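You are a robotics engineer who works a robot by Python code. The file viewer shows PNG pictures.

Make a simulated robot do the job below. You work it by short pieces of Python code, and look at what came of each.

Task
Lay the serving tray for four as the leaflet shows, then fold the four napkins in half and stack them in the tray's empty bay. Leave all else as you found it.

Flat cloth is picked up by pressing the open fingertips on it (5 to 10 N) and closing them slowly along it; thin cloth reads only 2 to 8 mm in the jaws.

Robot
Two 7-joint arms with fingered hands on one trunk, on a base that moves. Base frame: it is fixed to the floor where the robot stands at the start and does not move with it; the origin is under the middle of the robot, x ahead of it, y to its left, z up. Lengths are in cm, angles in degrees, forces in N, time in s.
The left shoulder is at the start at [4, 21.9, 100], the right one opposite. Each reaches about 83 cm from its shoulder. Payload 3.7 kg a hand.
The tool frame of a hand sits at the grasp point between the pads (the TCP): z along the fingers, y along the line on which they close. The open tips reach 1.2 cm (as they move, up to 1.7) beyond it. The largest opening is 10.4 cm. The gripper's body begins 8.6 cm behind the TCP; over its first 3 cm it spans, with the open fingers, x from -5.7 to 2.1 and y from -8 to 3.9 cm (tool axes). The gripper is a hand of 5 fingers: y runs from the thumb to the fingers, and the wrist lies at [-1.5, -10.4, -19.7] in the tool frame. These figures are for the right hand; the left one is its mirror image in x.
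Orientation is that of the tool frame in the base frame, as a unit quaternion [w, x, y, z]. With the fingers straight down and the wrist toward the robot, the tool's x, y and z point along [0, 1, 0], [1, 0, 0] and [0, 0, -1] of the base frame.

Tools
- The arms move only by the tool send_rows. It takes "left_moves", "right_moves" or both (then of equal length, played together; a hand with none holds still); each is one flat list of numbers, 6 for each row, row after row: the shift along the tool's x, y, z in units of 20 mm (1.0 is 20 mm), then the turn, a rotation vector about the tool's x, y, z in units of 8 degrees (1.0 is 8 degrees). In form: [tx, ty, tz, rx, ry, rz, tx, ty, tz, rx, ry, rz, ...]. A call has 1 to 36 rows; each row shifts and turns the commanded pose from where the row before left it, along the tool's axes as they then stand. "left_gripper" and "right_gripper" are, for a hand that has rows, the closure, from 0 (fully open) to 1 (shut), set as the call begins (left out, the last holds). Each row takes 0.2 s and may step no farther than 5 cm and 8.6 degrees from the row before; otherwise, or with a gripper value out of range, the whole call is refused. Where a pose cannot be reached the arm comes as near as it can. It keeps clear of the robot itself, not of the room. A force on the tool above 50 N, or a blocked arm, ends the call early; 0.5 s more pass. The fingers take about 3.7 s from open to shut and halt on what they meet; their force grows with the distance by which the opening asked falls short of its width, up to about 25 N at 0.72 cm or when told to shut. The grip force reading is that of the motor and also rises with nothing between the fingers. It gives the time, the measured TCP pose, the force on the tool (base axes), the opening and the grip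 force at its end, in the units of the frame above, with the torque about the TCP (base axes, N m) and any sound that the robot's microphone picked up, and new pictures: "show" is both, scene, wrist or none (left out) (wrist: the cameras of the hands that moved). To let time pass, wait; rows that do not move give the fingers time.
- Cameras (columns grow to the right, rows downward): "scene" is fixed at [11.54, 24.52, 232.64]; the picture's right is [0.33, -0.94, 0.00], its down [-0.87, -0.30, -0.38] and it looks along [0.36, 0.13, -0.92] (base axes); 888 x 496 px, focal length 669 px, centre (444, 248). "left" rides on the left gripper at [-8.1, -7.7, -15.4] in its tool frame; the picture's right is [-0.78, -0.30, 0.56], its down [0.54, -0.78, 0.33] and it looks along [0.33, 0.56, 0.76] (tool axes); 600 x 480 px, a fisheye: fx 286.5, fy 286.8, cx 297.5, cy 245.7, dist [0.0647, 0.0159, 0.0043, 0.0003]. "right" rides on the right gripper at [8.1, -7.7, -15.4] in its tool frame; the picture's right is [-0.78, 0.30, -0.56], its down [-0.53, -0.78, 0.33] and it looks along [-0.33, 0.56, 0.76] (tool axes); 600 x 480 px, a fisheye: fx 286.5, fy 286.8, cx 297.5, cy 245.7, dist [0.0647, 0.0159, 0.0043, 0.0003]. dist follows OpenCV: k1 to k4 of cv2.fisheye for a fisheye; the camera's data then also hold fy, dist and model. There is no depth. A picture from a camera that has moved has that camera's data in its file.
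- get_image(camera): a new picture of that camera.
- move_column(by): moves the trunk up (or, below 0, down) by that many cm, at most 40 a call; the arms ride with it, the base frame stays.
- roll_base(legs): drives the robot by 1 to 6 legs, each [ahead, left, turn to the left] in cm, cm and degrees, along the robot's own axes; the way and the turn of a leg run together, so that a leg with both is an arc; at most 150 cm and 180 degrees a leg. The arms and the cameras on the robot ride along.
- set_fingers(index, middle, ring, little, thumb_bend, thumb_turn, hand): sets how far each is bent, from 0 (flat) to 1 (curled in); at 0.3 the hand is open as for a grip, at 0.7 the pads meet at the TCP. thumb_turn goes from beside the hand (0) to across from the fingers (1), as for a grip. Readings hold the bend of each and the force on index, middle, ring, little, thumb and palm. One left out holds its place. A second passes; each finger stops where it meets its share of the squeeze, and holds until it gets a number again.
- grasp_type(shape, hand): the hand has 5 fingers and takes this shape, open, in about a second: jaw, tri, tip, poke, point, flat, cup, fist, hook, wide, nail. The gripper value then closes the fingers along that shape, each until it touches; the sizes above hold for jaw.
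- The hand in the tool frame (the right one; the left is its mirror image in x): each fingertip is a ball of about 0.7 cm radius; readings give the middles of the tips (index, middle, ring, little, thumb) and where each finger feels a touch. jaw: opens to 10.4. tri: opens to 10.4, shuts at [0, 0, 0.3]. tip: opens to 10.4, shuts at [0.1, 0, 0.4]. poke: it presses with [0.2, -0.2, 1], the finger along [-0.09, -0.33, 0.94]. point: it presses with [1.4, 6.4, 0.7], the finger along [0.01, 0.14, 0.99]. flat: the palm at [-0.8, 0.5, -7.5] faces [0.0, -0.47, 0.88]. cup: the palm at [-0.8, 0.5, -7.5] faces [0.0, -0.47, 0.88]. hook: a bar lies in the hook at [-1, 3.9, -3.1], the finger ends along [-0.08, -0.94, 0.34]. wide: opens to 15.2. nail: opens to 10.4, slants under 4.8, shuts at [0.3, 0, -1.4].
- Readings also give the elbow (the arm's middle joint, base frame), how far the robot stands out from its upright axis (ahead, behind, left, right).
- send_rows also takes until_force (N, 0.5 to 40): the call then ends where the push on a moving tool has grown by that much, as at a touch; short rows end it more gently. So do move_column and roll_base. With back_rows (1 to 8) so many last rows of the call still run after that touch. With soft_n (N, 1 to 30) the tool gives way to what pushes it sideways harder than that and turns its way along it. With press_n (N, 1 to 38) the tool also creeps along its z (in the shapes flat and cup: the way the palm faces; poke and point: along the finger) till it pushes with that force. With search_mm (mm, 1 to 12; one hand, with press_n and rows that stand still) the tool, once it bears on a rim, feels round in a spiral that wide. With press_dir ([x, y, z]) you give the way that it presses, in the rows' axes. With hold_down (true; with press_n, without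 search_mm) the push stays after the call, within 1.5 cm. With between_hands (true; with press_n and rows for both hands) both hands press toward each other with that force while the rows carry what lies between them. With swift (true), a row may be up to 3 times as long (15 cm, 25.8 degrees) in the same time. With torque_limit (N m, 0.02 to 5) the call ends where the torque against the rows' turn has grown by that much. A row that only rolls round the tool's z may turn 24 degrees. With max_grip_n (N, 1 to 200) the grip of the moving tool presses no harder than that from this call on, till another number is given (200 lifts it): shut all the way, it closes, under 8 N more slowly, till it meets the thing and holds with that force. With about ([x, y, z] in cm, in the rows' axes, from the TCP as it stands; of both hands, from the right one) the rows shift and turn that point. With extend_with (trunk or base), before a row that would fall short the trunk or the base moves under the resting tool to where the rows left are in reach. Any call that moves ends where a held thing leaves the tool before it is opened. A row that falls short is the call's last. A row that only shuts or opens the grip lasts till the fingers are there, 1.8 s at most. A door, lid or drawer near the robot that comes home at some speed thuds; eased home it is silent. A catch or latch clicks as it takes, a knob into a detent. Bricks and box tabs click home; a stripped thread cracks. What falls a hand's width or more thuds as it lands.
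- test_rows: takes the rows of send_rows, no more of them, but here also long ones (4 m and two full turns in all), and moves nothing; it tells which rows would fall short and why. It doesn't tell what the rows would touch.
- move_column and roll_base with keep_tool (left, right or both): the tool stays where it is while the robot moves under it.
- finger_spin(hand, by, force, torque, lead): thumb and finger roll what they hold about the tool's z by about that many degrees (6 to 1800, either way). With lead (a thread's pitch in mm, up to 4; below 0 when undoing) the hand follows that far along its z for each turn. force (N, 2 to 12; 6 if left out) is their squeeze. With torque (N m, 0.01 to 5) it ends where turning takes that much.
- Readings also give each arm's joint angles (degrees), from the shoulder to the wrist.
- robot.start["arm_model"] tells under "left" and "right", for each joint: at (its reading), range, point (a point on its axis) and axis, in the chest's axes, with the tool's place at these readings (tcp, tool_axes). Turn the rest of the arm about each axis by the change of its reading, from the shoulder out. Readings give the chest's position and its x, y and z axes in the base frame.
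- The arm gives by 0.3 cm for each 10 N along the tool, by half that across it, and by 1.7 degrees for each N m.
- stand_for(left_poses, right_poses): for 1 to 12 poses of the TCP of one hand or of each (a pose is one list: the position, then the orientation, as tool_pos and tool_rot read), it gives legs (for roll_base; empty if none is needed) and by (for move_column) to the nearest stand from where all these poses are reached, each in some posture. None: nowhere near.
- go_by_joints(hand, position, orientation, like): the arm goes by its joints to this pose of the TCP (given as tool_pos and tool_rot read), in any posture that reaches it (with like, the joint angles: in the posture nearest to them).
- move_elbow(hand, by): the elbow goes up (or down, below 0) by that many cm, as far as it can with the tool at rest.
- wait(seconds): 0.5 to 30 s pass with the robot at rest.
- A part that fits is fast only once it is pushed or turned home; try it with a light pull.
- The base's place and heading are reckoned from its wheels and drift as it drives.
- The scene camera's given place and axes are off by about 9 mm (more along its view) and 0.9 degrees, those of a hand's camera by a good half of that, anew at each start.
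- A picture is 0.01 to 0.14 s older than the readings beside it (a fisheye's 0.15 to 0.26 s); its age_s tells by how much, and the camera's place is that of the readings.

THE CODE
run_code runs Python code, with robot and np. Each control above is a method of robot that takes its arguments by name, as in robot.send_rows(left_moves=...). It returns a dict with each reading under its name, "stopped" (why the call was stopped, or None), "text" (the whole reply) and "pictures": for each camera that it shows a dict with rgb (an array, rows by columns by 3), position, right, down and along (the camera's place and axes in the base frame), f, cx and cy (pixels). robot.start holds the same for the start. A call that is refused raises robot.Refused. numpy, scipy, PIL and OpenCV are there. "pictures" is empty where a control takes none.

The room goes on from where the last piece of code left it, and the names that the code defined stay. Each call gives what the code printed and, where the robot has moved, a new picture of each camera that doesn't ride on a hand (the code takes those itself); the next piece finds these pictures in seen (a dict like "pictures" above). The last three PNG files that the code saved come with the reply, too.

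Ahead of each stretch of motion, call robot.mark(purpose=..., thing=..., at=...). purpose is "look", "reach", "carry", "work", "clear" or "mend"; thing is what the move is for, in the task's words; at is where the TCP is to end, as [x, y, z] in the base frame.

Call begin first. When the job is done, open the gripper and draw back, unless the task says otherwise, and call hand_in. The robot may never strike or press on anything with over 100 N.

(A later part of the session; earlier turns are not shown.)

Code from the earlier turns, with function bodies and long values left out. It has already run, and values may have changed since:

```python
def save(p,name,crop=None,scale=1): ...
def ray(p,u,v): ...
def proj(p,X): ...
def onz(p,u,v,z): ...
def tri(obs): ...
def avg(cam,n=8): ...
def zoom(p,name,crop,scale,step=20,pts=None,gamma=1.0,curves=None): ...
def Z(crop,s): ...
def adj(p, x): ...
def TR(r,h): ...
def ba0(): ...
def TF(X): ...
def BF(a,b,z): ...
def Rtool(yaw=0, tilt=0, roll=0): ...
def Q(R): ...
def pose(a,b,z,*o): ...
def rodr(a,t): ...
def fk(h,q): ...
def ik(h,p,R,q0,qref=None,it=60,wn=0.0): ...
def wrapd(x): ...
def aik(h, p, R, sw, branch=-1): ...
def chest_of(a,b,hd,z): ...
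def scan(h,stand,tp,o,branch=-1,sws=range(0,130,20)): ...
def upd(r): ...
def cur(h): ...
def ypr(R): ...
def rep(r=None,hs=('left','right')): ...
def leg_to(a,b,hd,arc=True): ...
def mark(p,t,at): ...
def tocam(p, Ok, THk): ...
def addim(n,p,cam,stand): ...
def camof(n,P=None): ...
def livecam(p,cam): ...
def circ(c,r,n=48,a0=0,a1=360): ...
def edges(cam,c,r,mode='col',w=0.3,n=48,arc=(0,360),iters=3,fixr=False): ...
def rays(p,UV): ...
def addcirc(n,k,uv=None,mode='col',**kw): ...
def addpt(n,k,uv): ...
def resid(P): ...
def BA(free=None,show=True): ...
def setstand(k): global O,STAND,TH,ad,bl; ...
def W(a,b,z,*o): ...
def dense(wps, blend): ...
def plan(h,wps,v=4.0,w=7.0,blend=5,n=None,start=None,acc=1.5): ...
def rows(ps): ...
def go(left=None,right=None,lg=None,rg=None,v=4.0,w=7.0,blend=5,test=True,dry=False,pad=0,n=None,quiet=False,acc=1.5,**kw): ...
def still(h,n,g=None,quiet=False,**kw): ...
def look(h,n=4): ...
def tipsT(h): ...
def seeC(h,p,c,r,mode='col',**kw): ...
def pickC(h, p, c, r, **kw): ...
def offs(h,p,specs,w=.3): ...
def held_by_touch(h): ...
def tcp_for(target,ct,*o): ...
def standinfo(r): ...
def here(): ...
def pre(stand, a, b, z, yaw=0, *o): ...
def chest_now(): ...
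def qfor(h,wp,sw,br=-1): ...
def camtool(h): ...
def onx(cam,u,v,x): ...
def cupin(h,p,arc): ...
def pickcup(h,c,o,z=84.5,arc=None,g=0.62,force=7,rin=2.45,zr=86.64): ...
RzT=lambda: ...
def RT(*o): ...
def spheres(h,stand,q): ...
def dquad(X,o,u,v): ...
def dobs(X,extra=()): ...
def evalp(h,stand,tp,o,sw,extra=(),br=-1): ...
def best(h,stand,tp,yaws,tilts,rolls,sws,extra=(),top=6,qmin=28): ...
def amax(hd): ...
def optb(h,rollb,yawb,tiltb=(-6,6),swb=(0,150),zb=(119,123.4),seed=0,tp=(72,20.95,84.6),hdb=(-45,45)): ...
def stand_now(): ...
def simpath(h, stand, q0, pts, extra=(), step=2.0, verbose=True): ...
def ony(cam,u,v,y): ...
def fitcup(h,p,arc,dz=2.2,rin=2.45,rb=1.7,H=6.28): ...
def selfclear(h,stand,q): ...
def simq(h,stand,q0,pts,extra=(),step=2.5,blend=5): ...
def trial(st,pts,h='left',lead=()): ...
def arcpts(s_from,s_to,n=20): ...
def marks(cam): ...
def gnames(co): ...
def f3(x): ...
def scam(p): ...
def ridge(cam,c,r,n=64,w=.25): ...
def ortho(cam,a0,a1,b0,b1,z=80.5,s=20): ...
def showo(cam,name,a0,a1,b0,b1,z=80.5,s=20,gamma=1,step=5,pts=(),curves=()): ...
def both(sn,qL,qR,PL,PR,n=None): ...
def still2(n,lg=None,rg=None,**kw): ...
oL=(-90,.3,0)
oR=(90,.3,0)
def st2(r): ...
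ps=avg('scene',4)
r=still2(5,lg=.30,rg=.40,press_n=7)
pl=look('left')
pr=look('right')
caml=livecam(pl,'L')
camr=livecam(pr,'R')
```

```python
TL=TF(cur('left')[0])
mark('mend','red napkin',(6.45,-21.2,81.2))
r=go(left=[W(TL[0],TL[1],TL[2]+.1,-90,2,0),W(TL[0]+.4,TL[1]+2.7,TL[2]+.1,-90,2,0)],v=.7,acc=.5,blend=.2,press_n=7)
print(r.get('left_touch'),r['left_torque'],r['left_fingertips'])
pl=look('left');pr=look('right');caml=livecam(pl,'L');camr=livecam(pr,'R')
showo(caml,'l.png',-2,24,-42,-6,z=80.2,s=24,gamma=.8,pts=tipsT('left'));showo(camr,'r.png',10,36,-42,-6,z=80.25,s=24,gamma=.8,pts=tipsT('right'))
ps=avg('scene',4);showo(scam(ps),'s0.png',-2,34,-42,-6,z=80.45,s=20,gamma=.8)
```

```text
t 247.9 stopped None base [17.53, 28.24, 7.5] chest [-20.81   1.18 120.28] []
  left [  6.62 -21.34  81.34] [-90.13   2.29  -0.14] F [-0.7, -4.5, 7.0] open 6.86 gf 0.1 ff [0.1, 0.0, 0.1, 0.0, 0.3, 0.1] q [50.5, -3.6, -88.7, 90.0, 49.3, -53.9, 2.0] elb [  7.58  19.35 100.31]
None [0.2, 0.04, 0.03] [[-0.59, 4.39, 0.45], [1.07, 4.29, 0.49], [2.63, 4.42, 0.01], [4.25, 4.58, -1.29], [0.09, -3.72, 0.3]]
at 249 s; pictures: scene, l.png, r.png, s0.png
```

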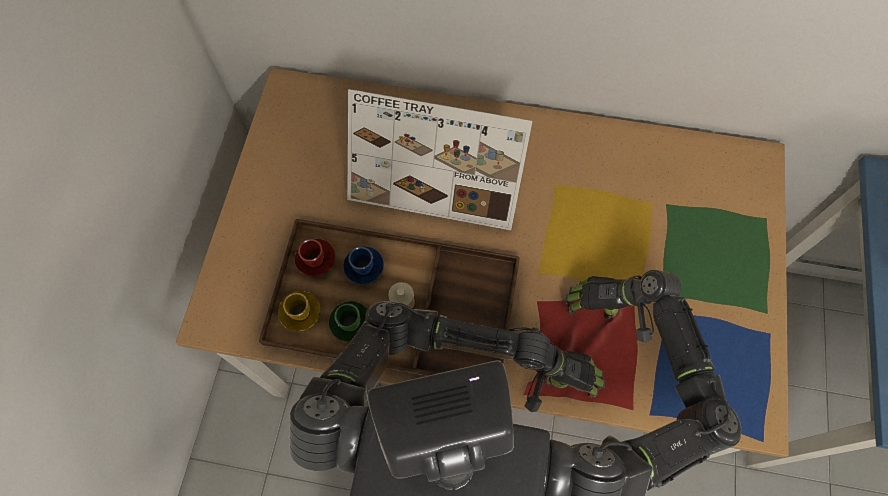

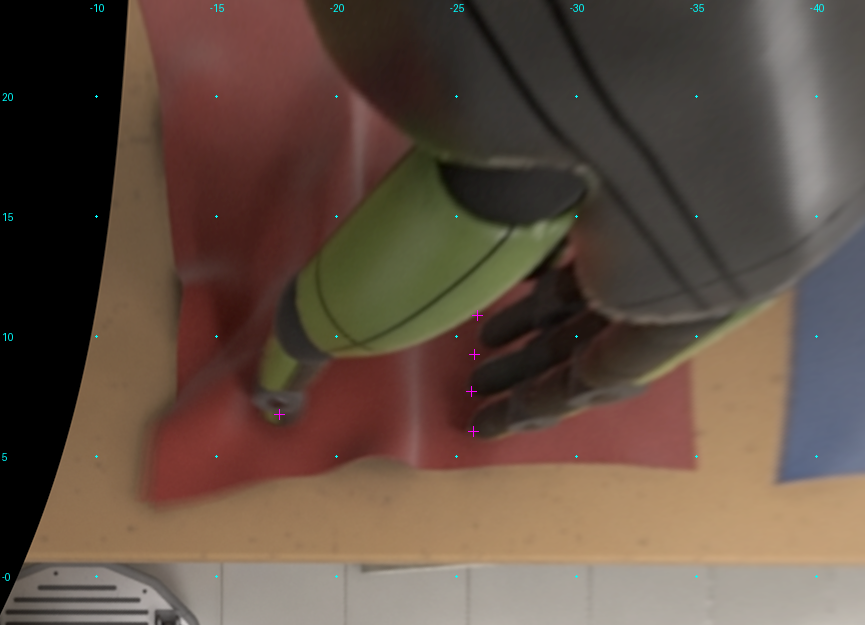

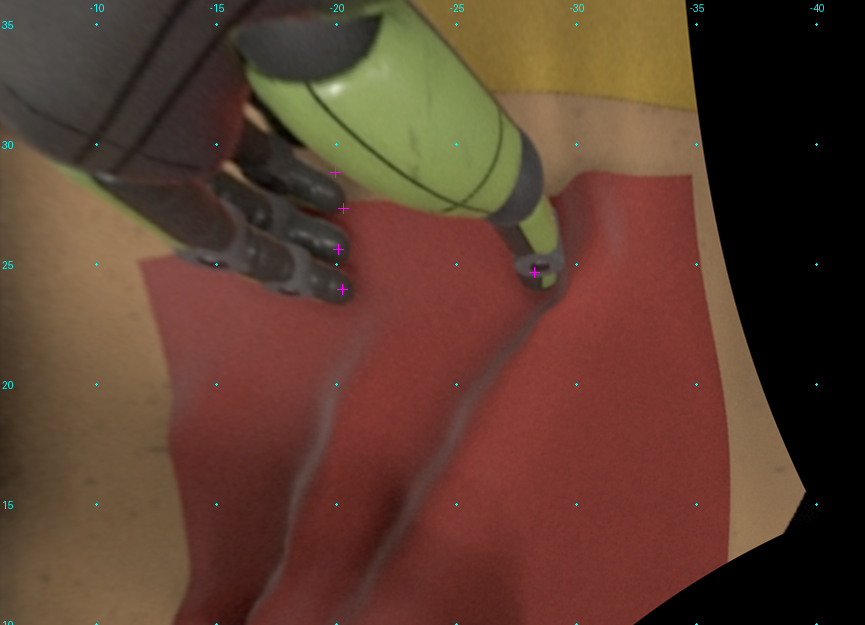

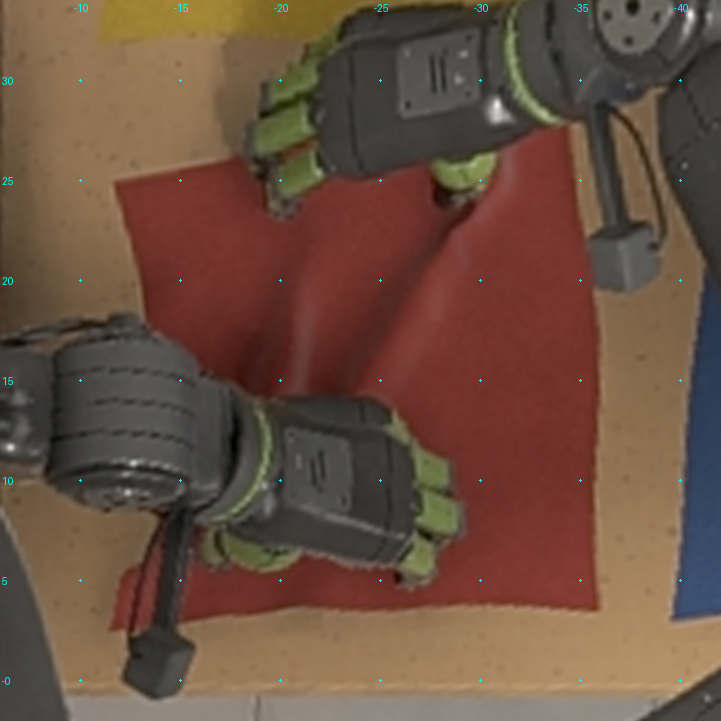

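```python
oL=(-85,.6,0);oR=(98,.6,0)
def yv(o): return np.array([np.cos(np.radians(o[0])),np.sin(np.radians(o[0])),0])
TL=TF(cur('left')[0]);TRr=TF(cur('right')[0])
L0=np.array([6.9,-23.25,81.35]);R0=np.array([24.0,-24.45,81.35])
r=go(left=[W(TL[0],TL[1],82.2,-90,2,0),W(*L0[:2],82.2,*oL),W(*L0,*oL)],right=[W(TRr[0],TRr[1],82.2,90,.5,0),W(*R0[:2],82.2,*oR),W(*R0,*oR)],v=.6,w=3,acc=.6,blend=.4,n=9,lg=.69,rg=.64)
mark('work','red napkin',(7.0,-24.9,81.2))
r=still2(3,press_n=8);st2(r)
pl=look('left');pr=look('right');caml=livecam(pl,'L');camr=livecam(pr,'R')
showo(caml,'l.png',-2,24,-42,-6,z=80.2,s=24,gamma=.8,pts=tipsT('left'));showo(camr,'r.png',10,36,-42,-6,z=80.25,s=24,gamma=.8,pts=tipsT('right'))
```

```text
t 250.9 stopped None base [17.53, 28.25, 7.5] chest [-20.71   1.23 120.26] []
  left [  7.13 -22.99  81.18] [-84.73   0.37   0.19] F [-0.2, 0.7, 5.6] open 3.36 gf 0.0 ff [0.0, 0.1, 0.1, 0.0, 0.0, 0.0] q [49.8, -7.7, -88.4, 86.4, 44.2, -56.8, 8.5] elb [  6.97  17.1  100.29]
  right [ 23.89 -24.47  81.19] [97.7   0.63  0.38] F [-0.5, 0.1, 7.8] open 6.12 gf 0.1 ff [0.0, 0.0, 0.0, 0.0, 0.1, 0.1] q [42.5, 48.8, -51.0, 78.5, 98.9, -77.6, -83.0] elb [ -0.94 -43.26 104.89]
t 251.8 stopped None base [17.53, 28.25, 7.5] chest [-20.75   1.26 120.26] []
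  left [  7.09 -23.04  81.19] [-84.73   0.37   0.19] F [-0.1, 0.9, 9.2] open 3.39 gf 0.0 ff [0.0, 0.1, 0.1, 0.1, 0.0, 0.1] q [49.8, -7.9, -88.3, 86.2, 44.3, -56.8, 8.5] elb [  6.95  17.   100.3 ]
  right [ 23.9  -24.45  81.22] [97.7   0.19  0.55] F [-0.7, 1.1, 8.1] open 6.51 gf 0.1 ff [0.1, 0.0, 0.0, 0.0, 0.0, 0.1] q [42.7, 48.8, -51.2, 78.6, 98.6, -77.7, -82.6] elb [ -0.83 -43.28 104.89]
left None [0.2, 0.08, -0.03] [[-0.57, 2.34, 0.41], [1.12, 2.46, 0.35], [2.75, 2.42, -0.03], [4.22, 2.63, -1.24], [0.0, -2.33, 0.29]] [-0.16, 0.77, 7.25]
right None [-0.33, -0.05, 0.01] [[0.62, 3.83, 0.36], [-1.09, 3.88, 0.36], [-2.77, 3.78, 0.01], [-4.26, 4.12, -1.2], [0.04, -3.91, 0.39]] [-0.9, 0.71, 8.11]
at 252 s; pictures: scene, l.png, r.png
```

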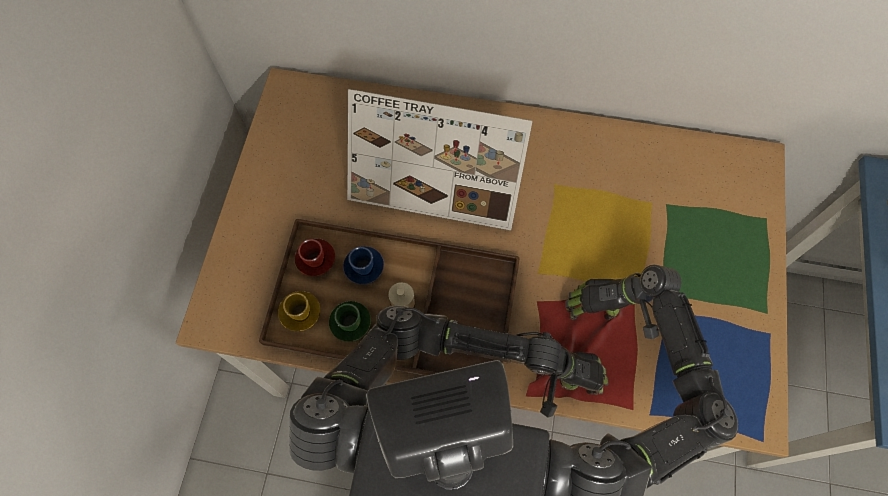

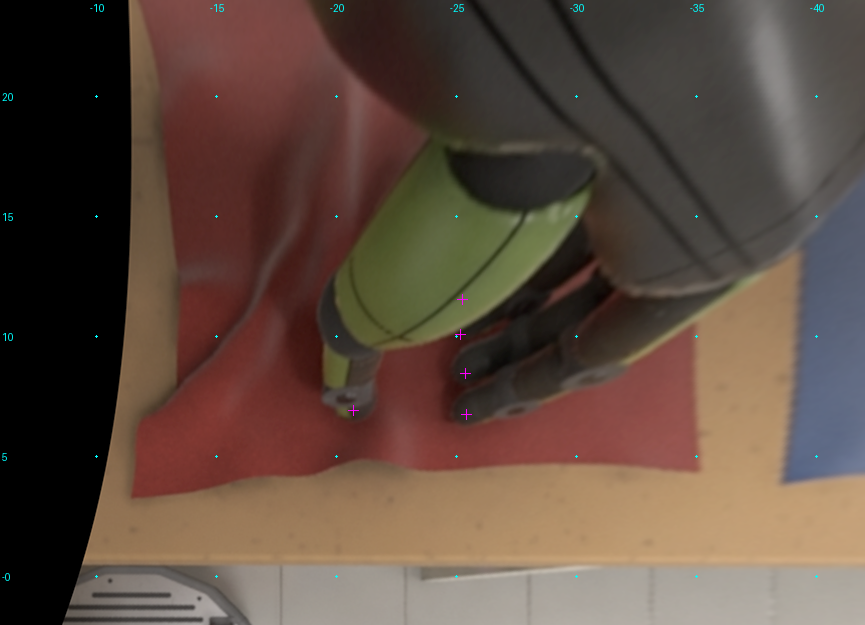

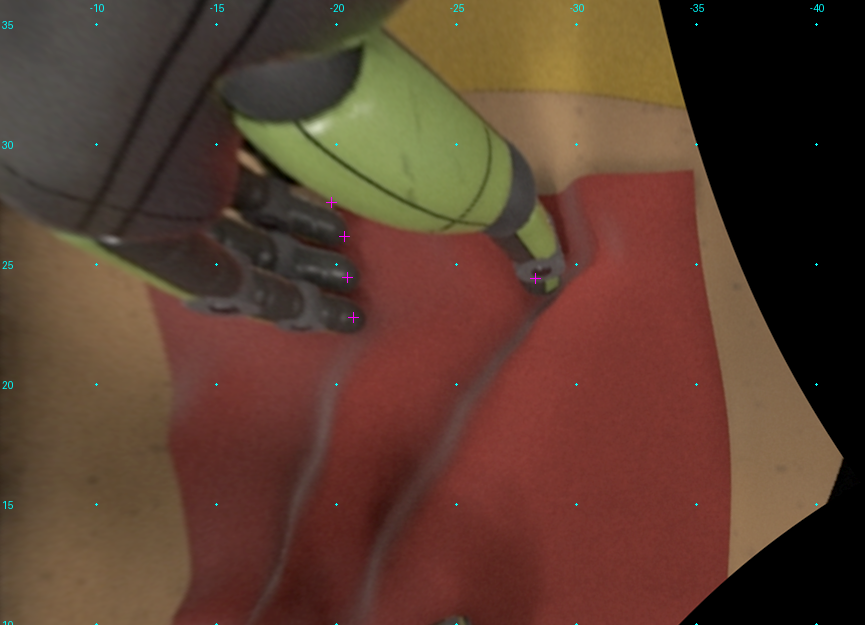

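```python
def pinch(dL,dR,n=6,pad=4,press=8,**kw):
    mk=lambda d:[x for i in range(n) for x in (0,d/2/n,0,0,0,0)]+[0.]*6*pad
    r=upd(robot.send_rows(left_moves=mk(dL),right_moves=mk(dR),left_gripper=1.0,right_gripper=1.0,press_n=press,**kw));rep(r);st2(r);return r
r=pinch(1.45,2.7,n=7,pad=3)
pl=look('left');pr=look('right');caml=livecam(pl,'L');camr=livecam(pr,'R')
showo(caml,'l.png',-2,24,-42,-6,z=80.2,s=24,gamma=.8,pts=tipsT('left'));showo(camr,'r.png',10,36,-42,-6,z=80.25,s=24,gamma=.8,pts=tipsT('right'))
ps=avg('scene',4);showo(scam(ps),'s0.png',-2,34,-42,-6,z=80.45,s=20,gamma=.8)
```

```text
t 254.3 stopped None base [17.53, 28.25, 7.5] chest [-20.69   1.15 120.29] []
  left [  7.3  -24.42  80.99] [-84.73   0.37   0.19] F [-0.3, 1.8, 5.2] open 0.0 gf 25.1 ff [0.1, 0.0, 0.0, 0.0, 0.0, 0.0] q [49.6, -10.2, -88.3, 82.9, 44.5, -56.0, 7.6] elb [  6.69  15.84 100.41]
  right [ 23.59 -21.97  81.22] [98.04  0.37  0.18] F [1.8, -3.9, 6.8] open 6.12 gf 0.0 ff [0.1, 0.0, 0.1, 0.0, 0.1, 0.0] q [42.3, 47.4, -51.7, 81.8, 96.9, -76.1, -79.0] elb [ -0.56 -42.71 104.4 ]
left None [0.05, 0.02, -0.03] [[-0.6, -0.35, 0.21], [0.88, -0.24, 0.2], [2.88, -0.04, 0.07], [4.27, 0.09, -1.2], [0.09, -0.89, 0.12]] [-0.48, 2.24, 4.82]
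right None [0.02, -0.05, 0.04] [[0.62, 3.83, 0.36], [-1.09, 3.88, 0.36], [-2.77, 3.78, 0.01], [-4.26, 4.12, -1.2], [0.02, -3.68, 0.3]] [1.7, -4.83, 8.07]
at 254 s; pictures: scene, l.png, r.png, s0.png
```

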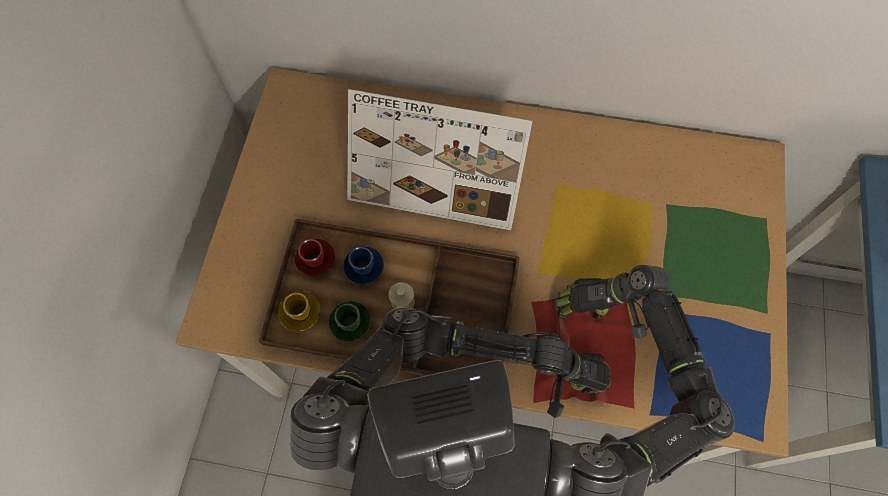

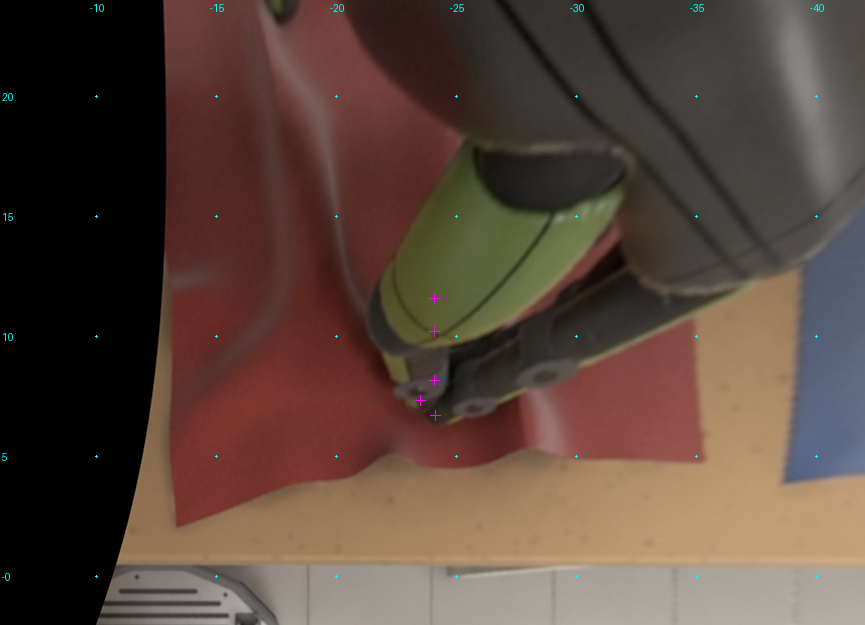

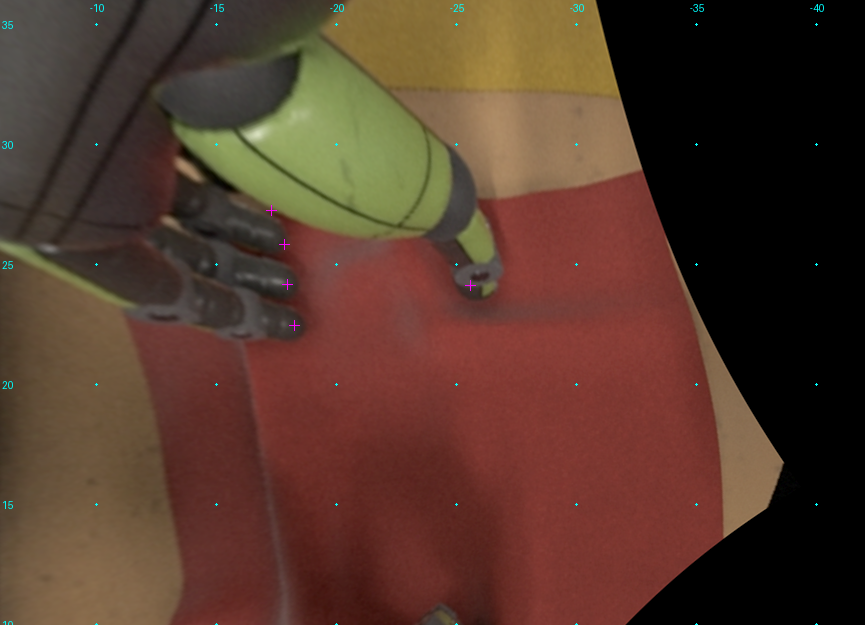

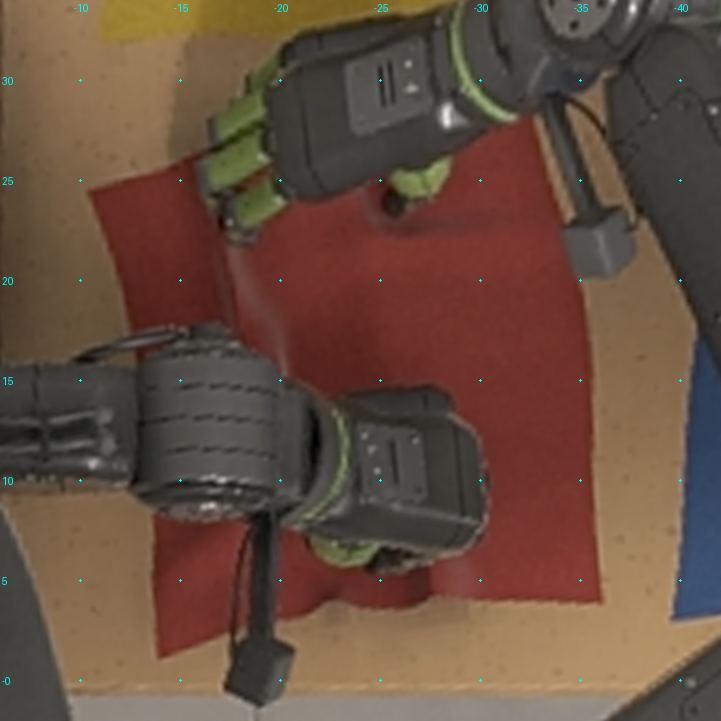

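```python
print(r['text'])
zoom(pl,'l.png',(230,200,400,370),6,gamma=.7);zoom(pr,'r.png',(220,200,400,380),6,gamma=.7)
```

```text
time: 254.3
left_tool_pos: [48.96, 6.05, 80.99]
left_tool_rot: [0.003, 0.994, 0.11, 0.002]
left_wrist_force: [-0.3, 1.8, 5.2]
left_mean force: [-0.48, 2.24, 4.82]
left_torque: [0.05, 0.02, -0.03]
left_opening: 0.0
left_grasp_force: 25.1
left_shape: jaw
left_bend: [0.72, 0.73, 0.72, 0.72, 0.65, 1.0]
left_finger forces: [0.1, 0.0, 0.0, 0.0, 0.0, 0.0]
left_fingertips: [[-0.6, -0.35, 0.21], [0.88, -0.24, 0.2], [2.88, -0.04, 0.07], [4.27, 0.09, -1.2], [0.09, -0.89, 0.12]]
left_joint angles: [49.6, -10.2, -88.3, 82.9, 44.5, -56.0, 7.6]
left_elbow: [43.19, 45.9, 100.41]
right_tool_pos: [64.8, 10.57, 81.22]
right_tool_rot: [-0.002, -0.134, 0.991, 0.003]
right_wrist_force: [1.8, -3.9, 6.8]
right_mean force: [1.7, -4.83, 8.07]
right_torque: [0.02, -0.05, 0.04]
right_opening: 6.12
right_grasp_force: 0.0
right_shape: jaw
right_bend: [0.46, 0.45, 0.46, 0.46, 0.47, 1.0]
right_finger forces: [0.1, 0.0, 0.1, 0.0, 0.1, 0.0]
right_fingertips: [[0.62, 3.83, 0.36], [-1.09, 3.88, 0.36], [-2.77, 3.78, 0.01], [-4.26, 4.12, -1.2], [0.02, -3.68, 0.3]]
right_joint angles: [42.3, 47.4, -51.7, 81.8, 96.9, -76.1, -79.0]
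right_elbow: [43.5, -13.09, 104.4]
left joints allow a turn about the tool's z of: [40.0, -30.0]
right joints allow a turn about the tool's z of: [110.0, -120.0]
trunk travel left (down, up): [-44.0, 3.1]
robot x, y, heading: [17.53, 28.25, 7.5]
stands out: [52.0, 32.0, 28.0, 52.0]
chest position: [17.92, 27.83, 120.29]
chest axes: [[0.9915, 0.13, -0.0012], [-0.13, 0.9915, 0.0021], [0.0014, -0.002, 1.0]]
at 254 s; pictures: l.png, r.png
```

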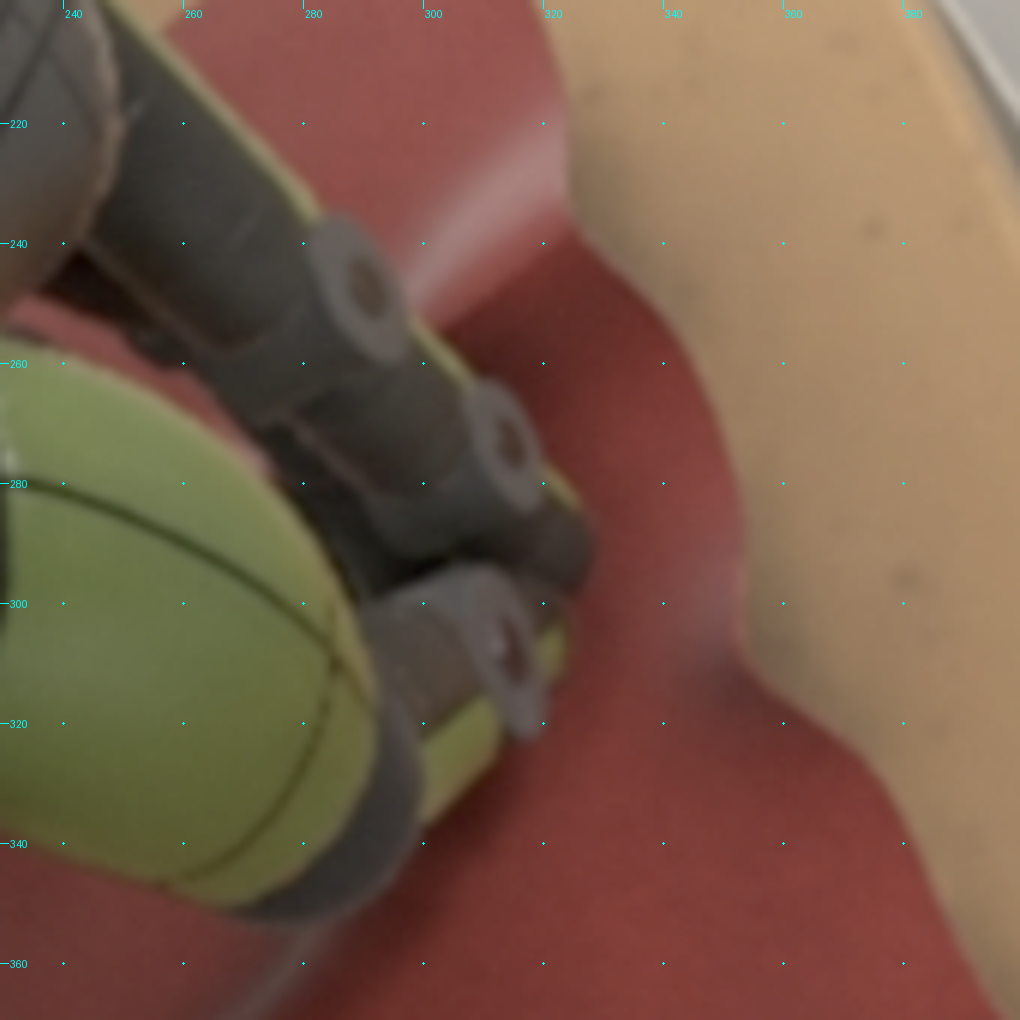

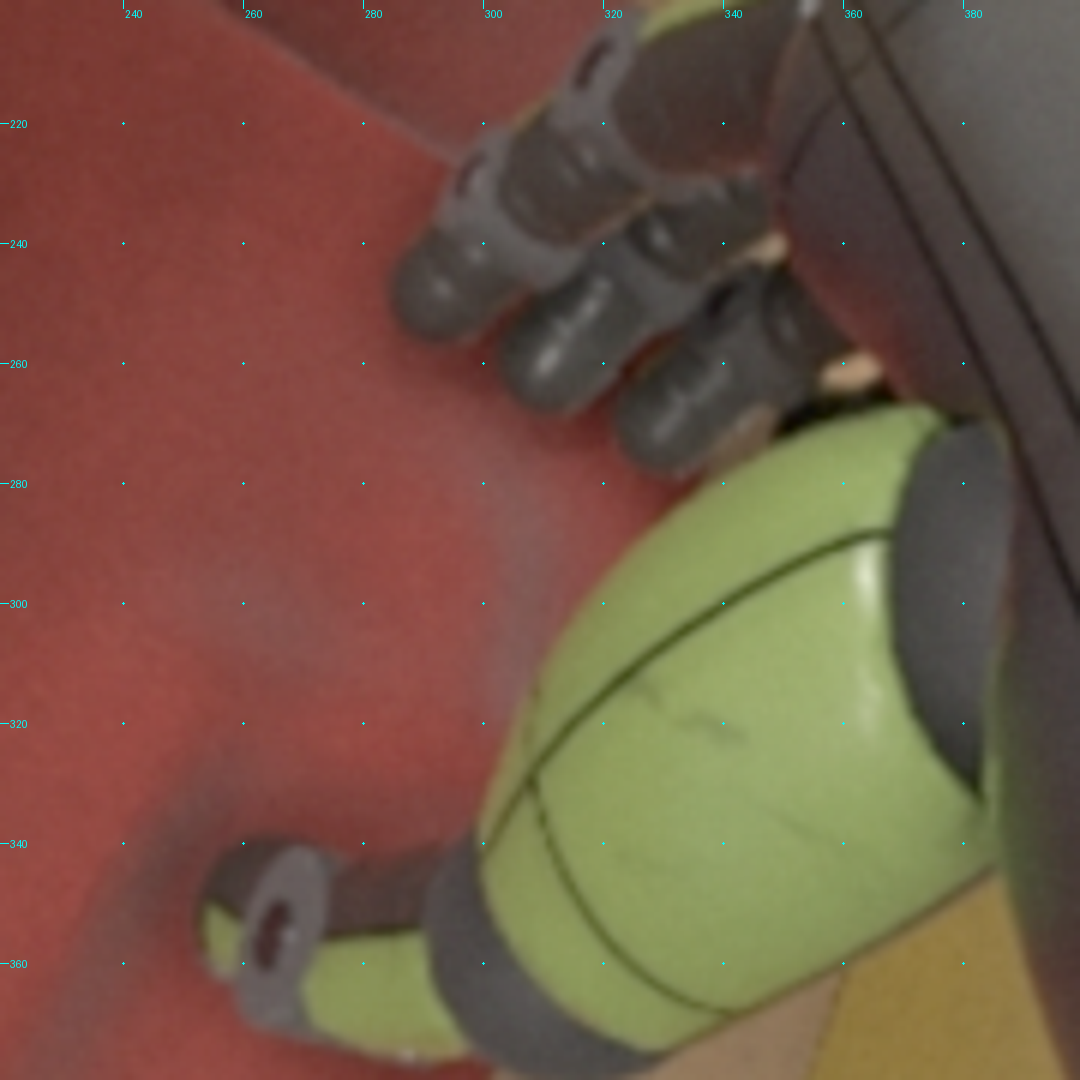

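```python
TL=TF(cur('left')[0]);TRr=TF(cur('right')[0])
mark('mend','red napkin',(TL[0],TL[1],85))
r=go(left=[W(TL[0],TL[1],82.5,*oL)],right=[W(TRr[0],TRr[1],82.7,*oR)],n=2,quiet=True)
r=go(left=[W(TL[0],TL[1],85,*oL)],right=[W(TRr[0],TRr[1],85,*oR)],n=4,pad=3,lg=.33,rg=.3);st2(r)
pl=look('left',8);pr=look('right',8);caml=livecam(pl,'L');camr=livecam(pr,'R')
showo(caml,'l.png',-2,30,-40,-8,z=80.15,s=28,gamma=.7);showo(camr,'r.png',2,34,-40,-8,z=80.3,s=28,gamma=.7)
ps=avg('scene',6);showo(scam(ps),'s0.png',-2,34,-42,-6,z=80.45,s=24,gamma=.7)
```

```text
t 256.9 stopped None base [17.53, 28.25, 7.5] chest [-20.58   1.13 120.28] []
  left [  7.36 -24.43  84.96] [-84.73   0.37   0.19] F [-0.1, 0.2, -0.3] open 6.83 gf 0.2 ff [0.0, 0.0, 0.0, 0.0, 0.0, 0.0] q [54.3, -10.3, -87.1, 87.5, 47.1, -60.0, 11.2] elb [  8.29  15.72 102.4 ]
  right [ 23.56 -21.94  84.99] [98.15  0.45 -0.06] F [0.1, 0.2, -0.1] open 7.07 gf 0.1 ff [0.0, 0.0, 0.0, 0.0, 0.1, 0.0] q [44.4, 49.5, -50.1, 86.4, 98.1, -78.8, -74.9] elb [ -0.58 -43.63 105.7 ]
left None [-0.04, -0.01, -0.02] [[-0.61, 4.02, 0.4], [1.19, 4.17, 0.44], [2.85, 4.16, -0.03], [4.19, 4.17, -1.2], [-0.01, -4.33, 0.38]] [-0.08, 0.12, -0.25]
right None [-0.03, 0.01, 0.02] [[0.62, 4.23, 0.39], [-1.12, 4.38, 0.39], [-2.76, 4.42, 0.11], [-4.29, 4.51, -1.34], [-0.02, -4.4, 0.3]] [0.08, 0.3, -0.04]
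at 257 s; pictures: scene, l.png, r.png, s0.png
```

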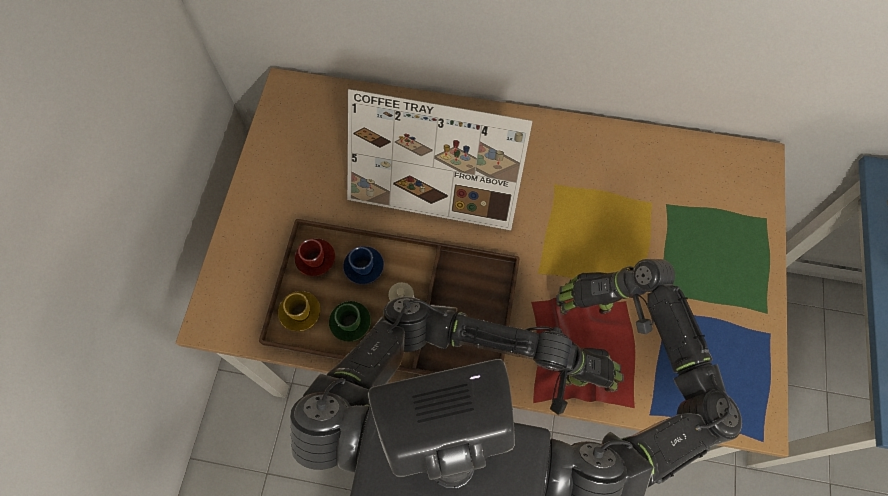

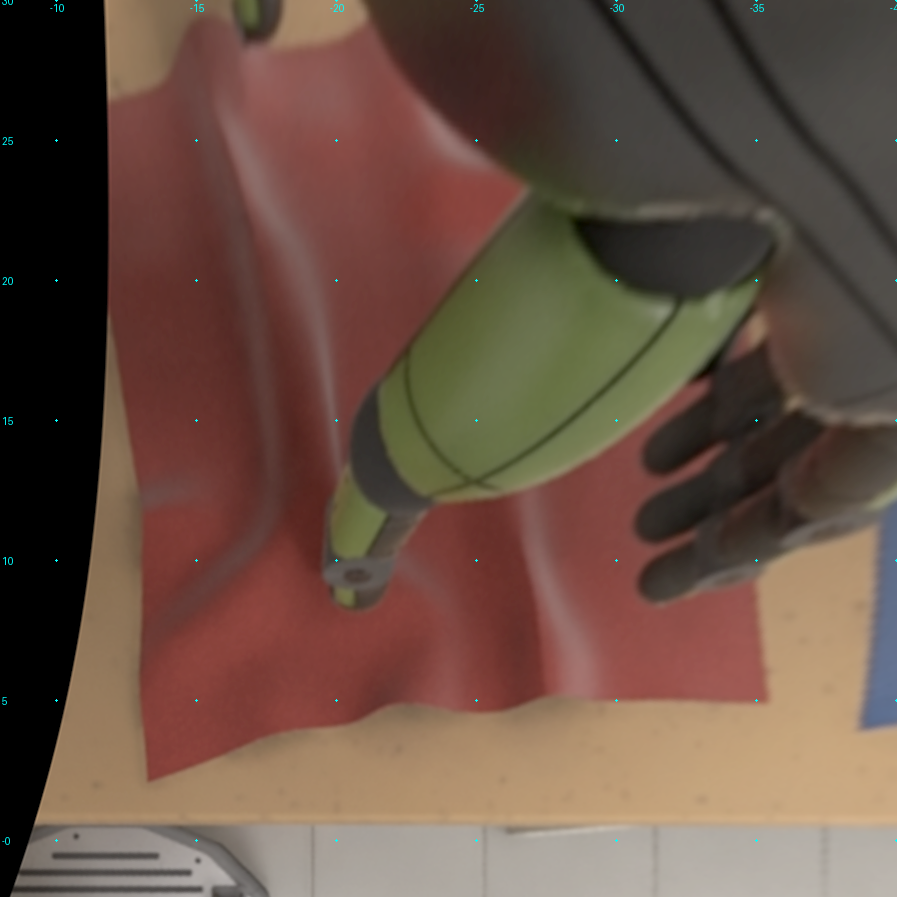

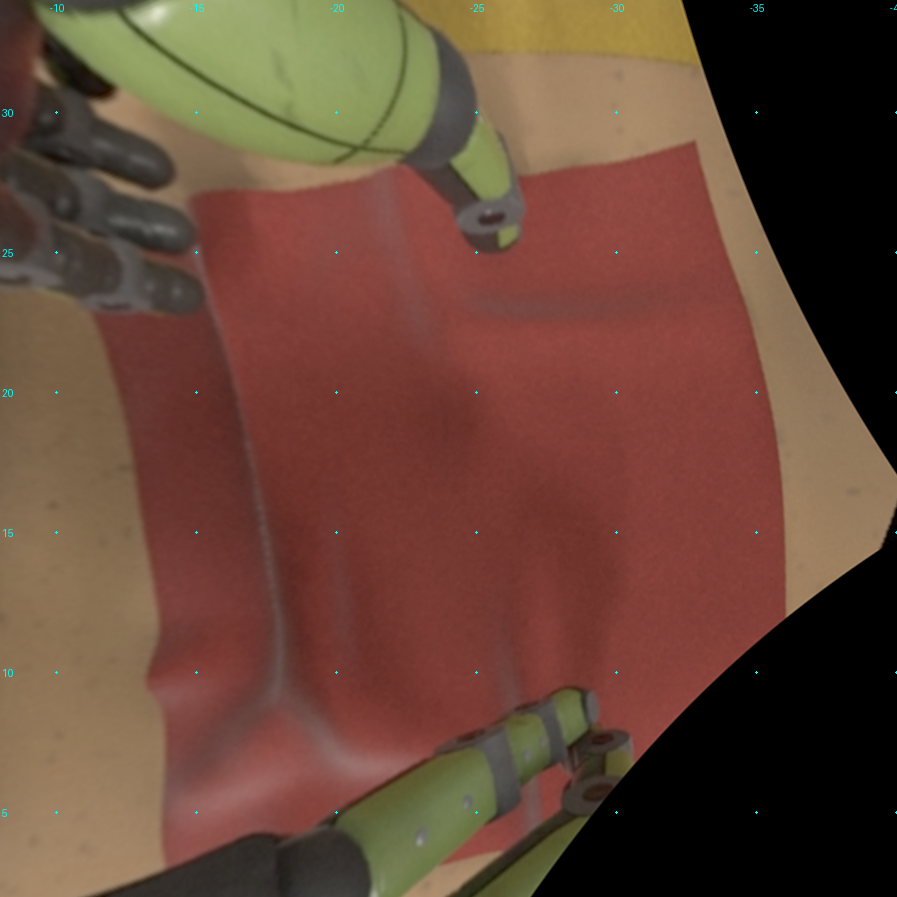

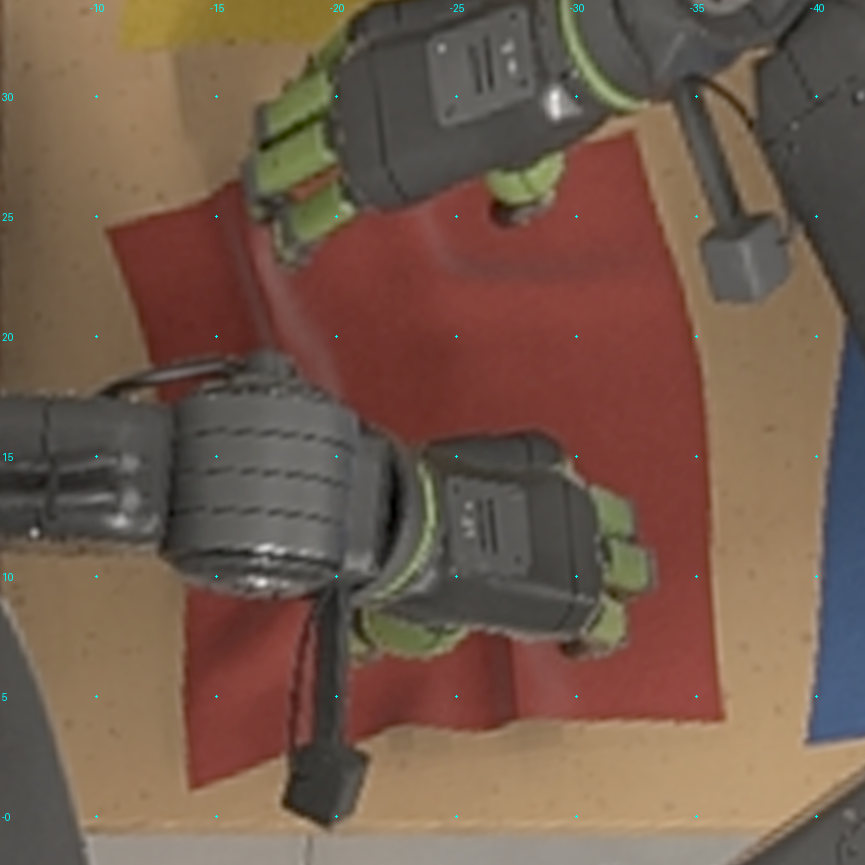

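```python
oL=(-85,6,0);oR=(100,-5,0)
PLt=tcp_for([4.9,-15.0,80.95],np.array([0,-4.33,.3]),*oL);PRt=tcp_for([21.8,-13.3,80.85],np.array([-.25,4.3,.39]),*oR);print(PLt,PRt)
mark('mend','red napkin',PLt+[-.4,3.4,0])
r=go(left=[W(*(PLt+[0,0,2]),*oL),W(*(PLt+[0,0,.1]),*oL)],right=[W(*(PRt+[0,0,2]),*oR),W(*(PRt+[0,0,.1]),*oR)],v=1.5,w=4,acc=.7,blend=1)
mk=lambda d,n=7:[0.]*12+[x for i in range(n) for x in (0,d/2/n,0,0,0,0)]
def slide(h,d,n,pre_=2):
    R=cur(h)[1];v=R.T@(BF(*d)-BF(0,0,0))/2/n;return [0.]*6*pre_+[float(x) for i in range(n) for x in (*v,0,0,0)]
r=upd(robot.send_rows(left_moves=slide('left',(-.4,3.5,0),8),right_moves=slide('right',(-.3,3.1,0),8),press_n=5));rep(r);st2(r)
pl=look('left',8);pr=look('right',8);caml=livecam(pl,'L');camr=livecam(pr,'R')
showo(caml,'l.png',-2,30,-38,-6,z=80.15,s=24,gamma=.7);showo(camr,'r.png',2,34,-38,-6,z=80.3,s=24,gamma=.7)
ps=avg('scene',6);showo(scam(ps),'s0.png',-2,34,-42,-2,z=80.45,s=24,gamma=.7)
```

```text
[  5.27 -19.26  81.7 ] [ 22.29 -17.53  81.61]
t 258.8 stopped None base [17.53, 28.25, 7.5] chest [-20.56   1.21 120.3 ] []
  left [  5.26 -19.24  81.81] [-85.17   5.98  -0.18] F [-0.2, 0.1, 0.0] open 6.83 gf 0.1 ff [0.0, 0.0, 0.1, 0.0, 0.1, 0.1] q [47.6, 2.5, -89.3, 100.0, 39.7, -53.1, 12.2] elb [ 6.57 22.71 98.9 ]
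  right [ 22.34 -17.56  81.7 ] [99.8  -4.85  0.15] F [-0.1, 0.1, 0.0] open 7.07 gf 0.0 ff [0.1, 0.0, 0.0, 0.0, 0.0, 0.0] q [43.6, 44.6, -55.0, 90.3, 88.3, -75.6, -67.8] elb [  0.48 -41.55 104.  ]
t 261.3 stopped None base [17.53, 28.25, 7.5] chest [-20.67   1.13 120.3 ] []
  left [  4.76 -16.11  81.64] [-85.39   6.32  -0.2 ] F [1.5, -4.8, 7.0] open 7.14 gf 0.0 ff [0.0, 0.0, 0.0, 0.0, 1.4, 0.0] q [46.9, 8.4, -89.4, 105.9, 39.1, -52.8, 12.0] elb [ 6.3  25.97 98.7 ]
  right [ 22.13 -14.54  81.53] [99.79 -4.43 -0.14] F [0.5, -3.4, 6.7] open 7.21 gf 0.1 ff [0.1, 0.0, 0.0, 0.1, 0.0, 0.1] q [43.8, 41.3, -55.9, 91.2, 85.9, -74.5, -64.2] elb [  1.28 -40.14 103.1 ]
left [None, None, None, None, [-0.4, -4.84, 1.17]] [0.27, 0.07, -0.06] [[-0.61, 4.02, 0.4], [1.19, 4.17, 0.44], [2.85, 4.16, -0.03], [4.19, 4.17, -1.2], [-0.03, -4.45, 0.3]] None
right None [0.23, 0.03, 0.01] [[0.62, 4.34, 0.34], [-1.18, 4.28, 0.41], [-2.76, 4.42, 0.11], [-4.29, 4.51, -1.34], [0.02, -4.46, 0.25]] None
at 261 s; pictures: scene, l.png, r.png, s0.png
```

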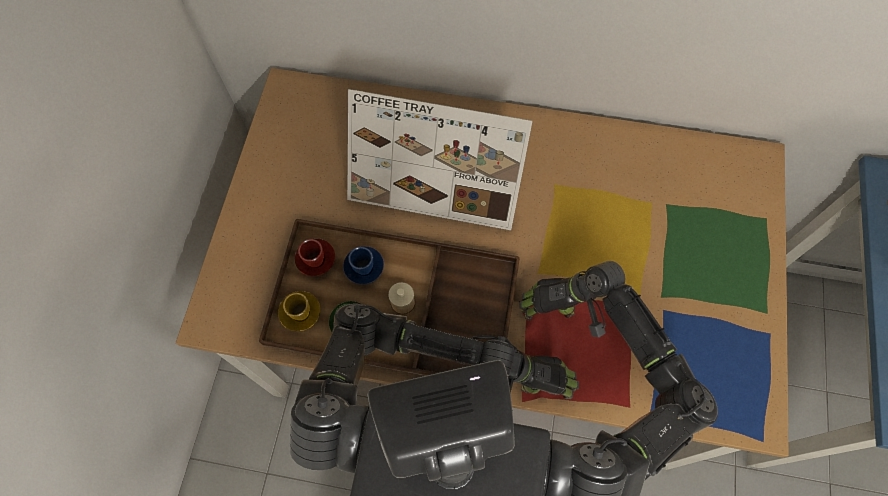

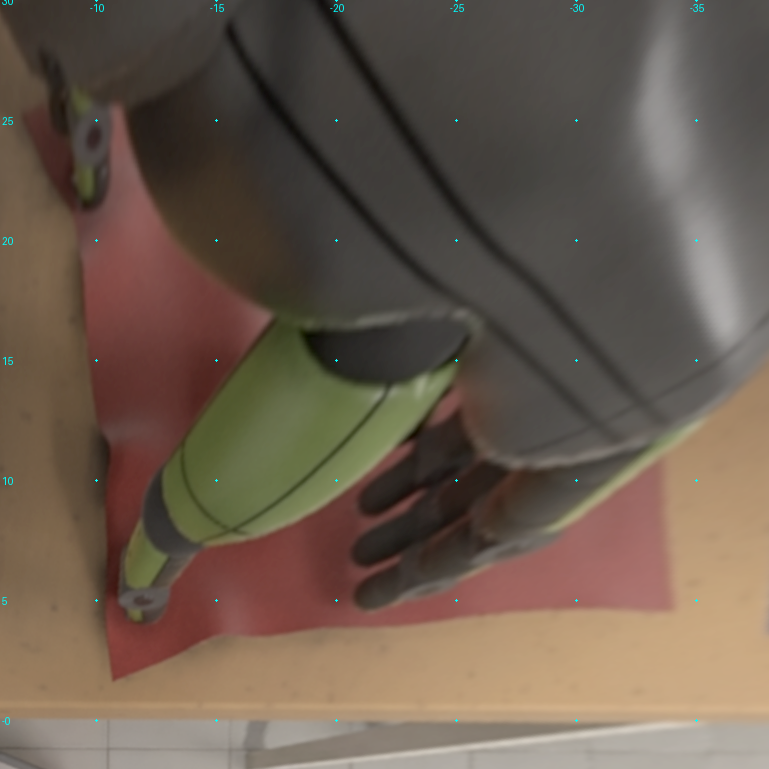

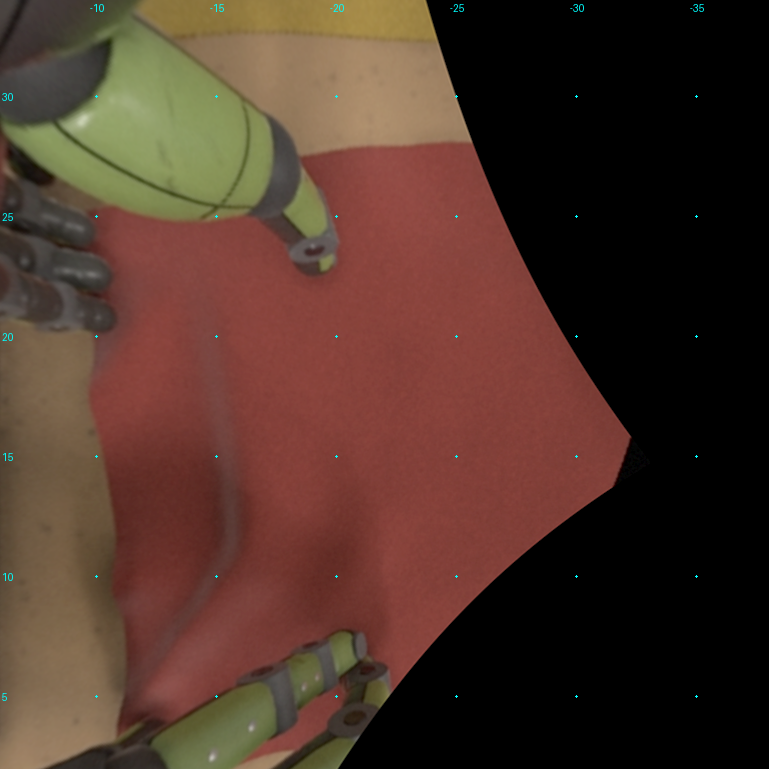

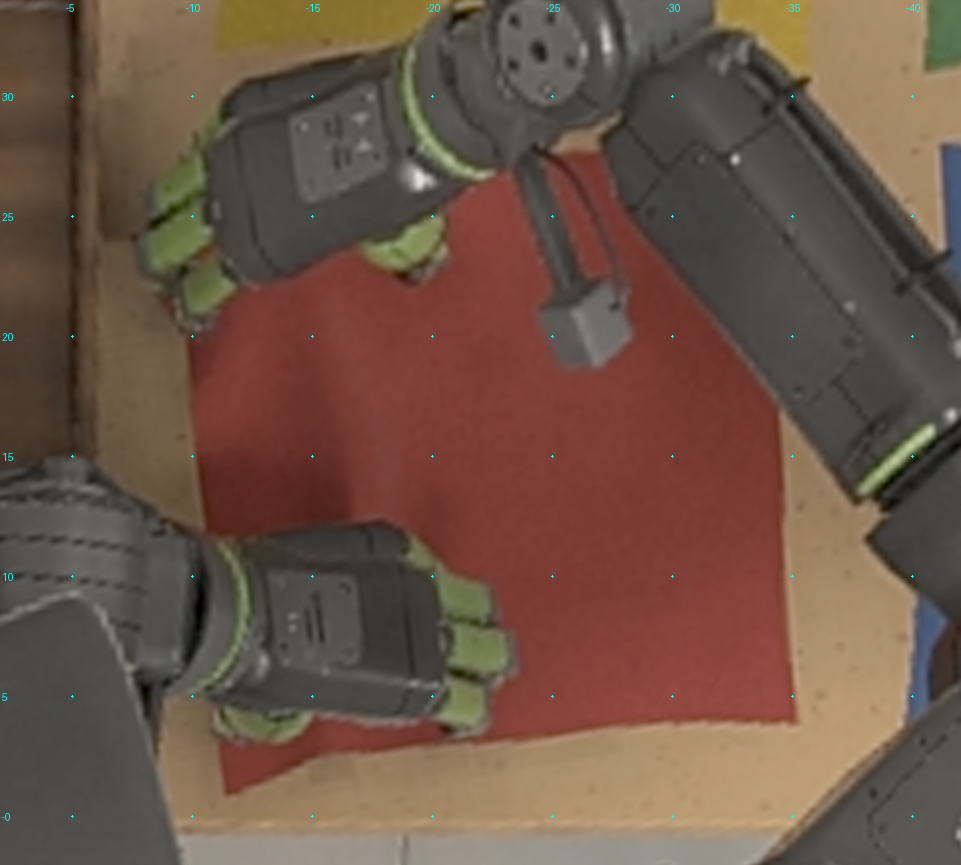

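```python
TL=TF(cur('left')[0]);TRr=TF(cur('right')[0])
oL=(-85,.7,0);oR=(97,.7,0)
mark('reach','red napkin',(6.6,-23.1,81.2))
r=go(left=[W(TL[0],TL[1],84,-85,5,0),W(6.6,-23.1,84,*oL)],right=[W(TRr[0],TRr[1],84,100,-4,0),W(23.2,-18.8,84,*oR)],v=2,w=5,acc=.8,blend=1.5,lg=.32,rg=.32)
pl=look('left',8);pr=look('right',8);caml=livecam(pl,'L');camr=livecam(pr,'R')
showo(caml,'l.png',-2,30,-38,-6,z=80.1,s=28,gamma=.7);showo(camr,'r.png',2,34,-38,-6,z=80.25,s=28,gamma=.7)
ps=avg('scene',6);showo(scam(ps),'s0.png',-2,34,-42,-2,z=80.45,s=24,gamma=.7)
```

```text
t 263.2 stopped None base [17.53, 28.25, 7.5] chest [-20.59   1.14 120.27] []
  left [  6.72 -22.77  83.57] [-84.96   0.57  -0.06] F [0.0, 0.2, -0.2] open 6.96 gf 0.0 ff [0.0, 0.0, 0.0, 0.0, 0.0, 0.1] q [51.8, -7.2, -87.5, 90.6, 45.2, -59.7, 10.9] elb [  7.72  17.42 101.09]
  right [ 23.08 -18.75  83.7 ] [97.    0.16  0.33] F [0.0, 0.3, -0.1] open 7.03 gf 0.1 ff [0.0, 0.0, 0.0, 0.0, 0.0, 0.0] q [42.8, 46.5, -50.7, 88.7, 94.1, -76.4, -69.9] elb [ -0.22 -42.48 104.39]
at 263 s; pictures: scene, l.png, r.png, s0.png
```

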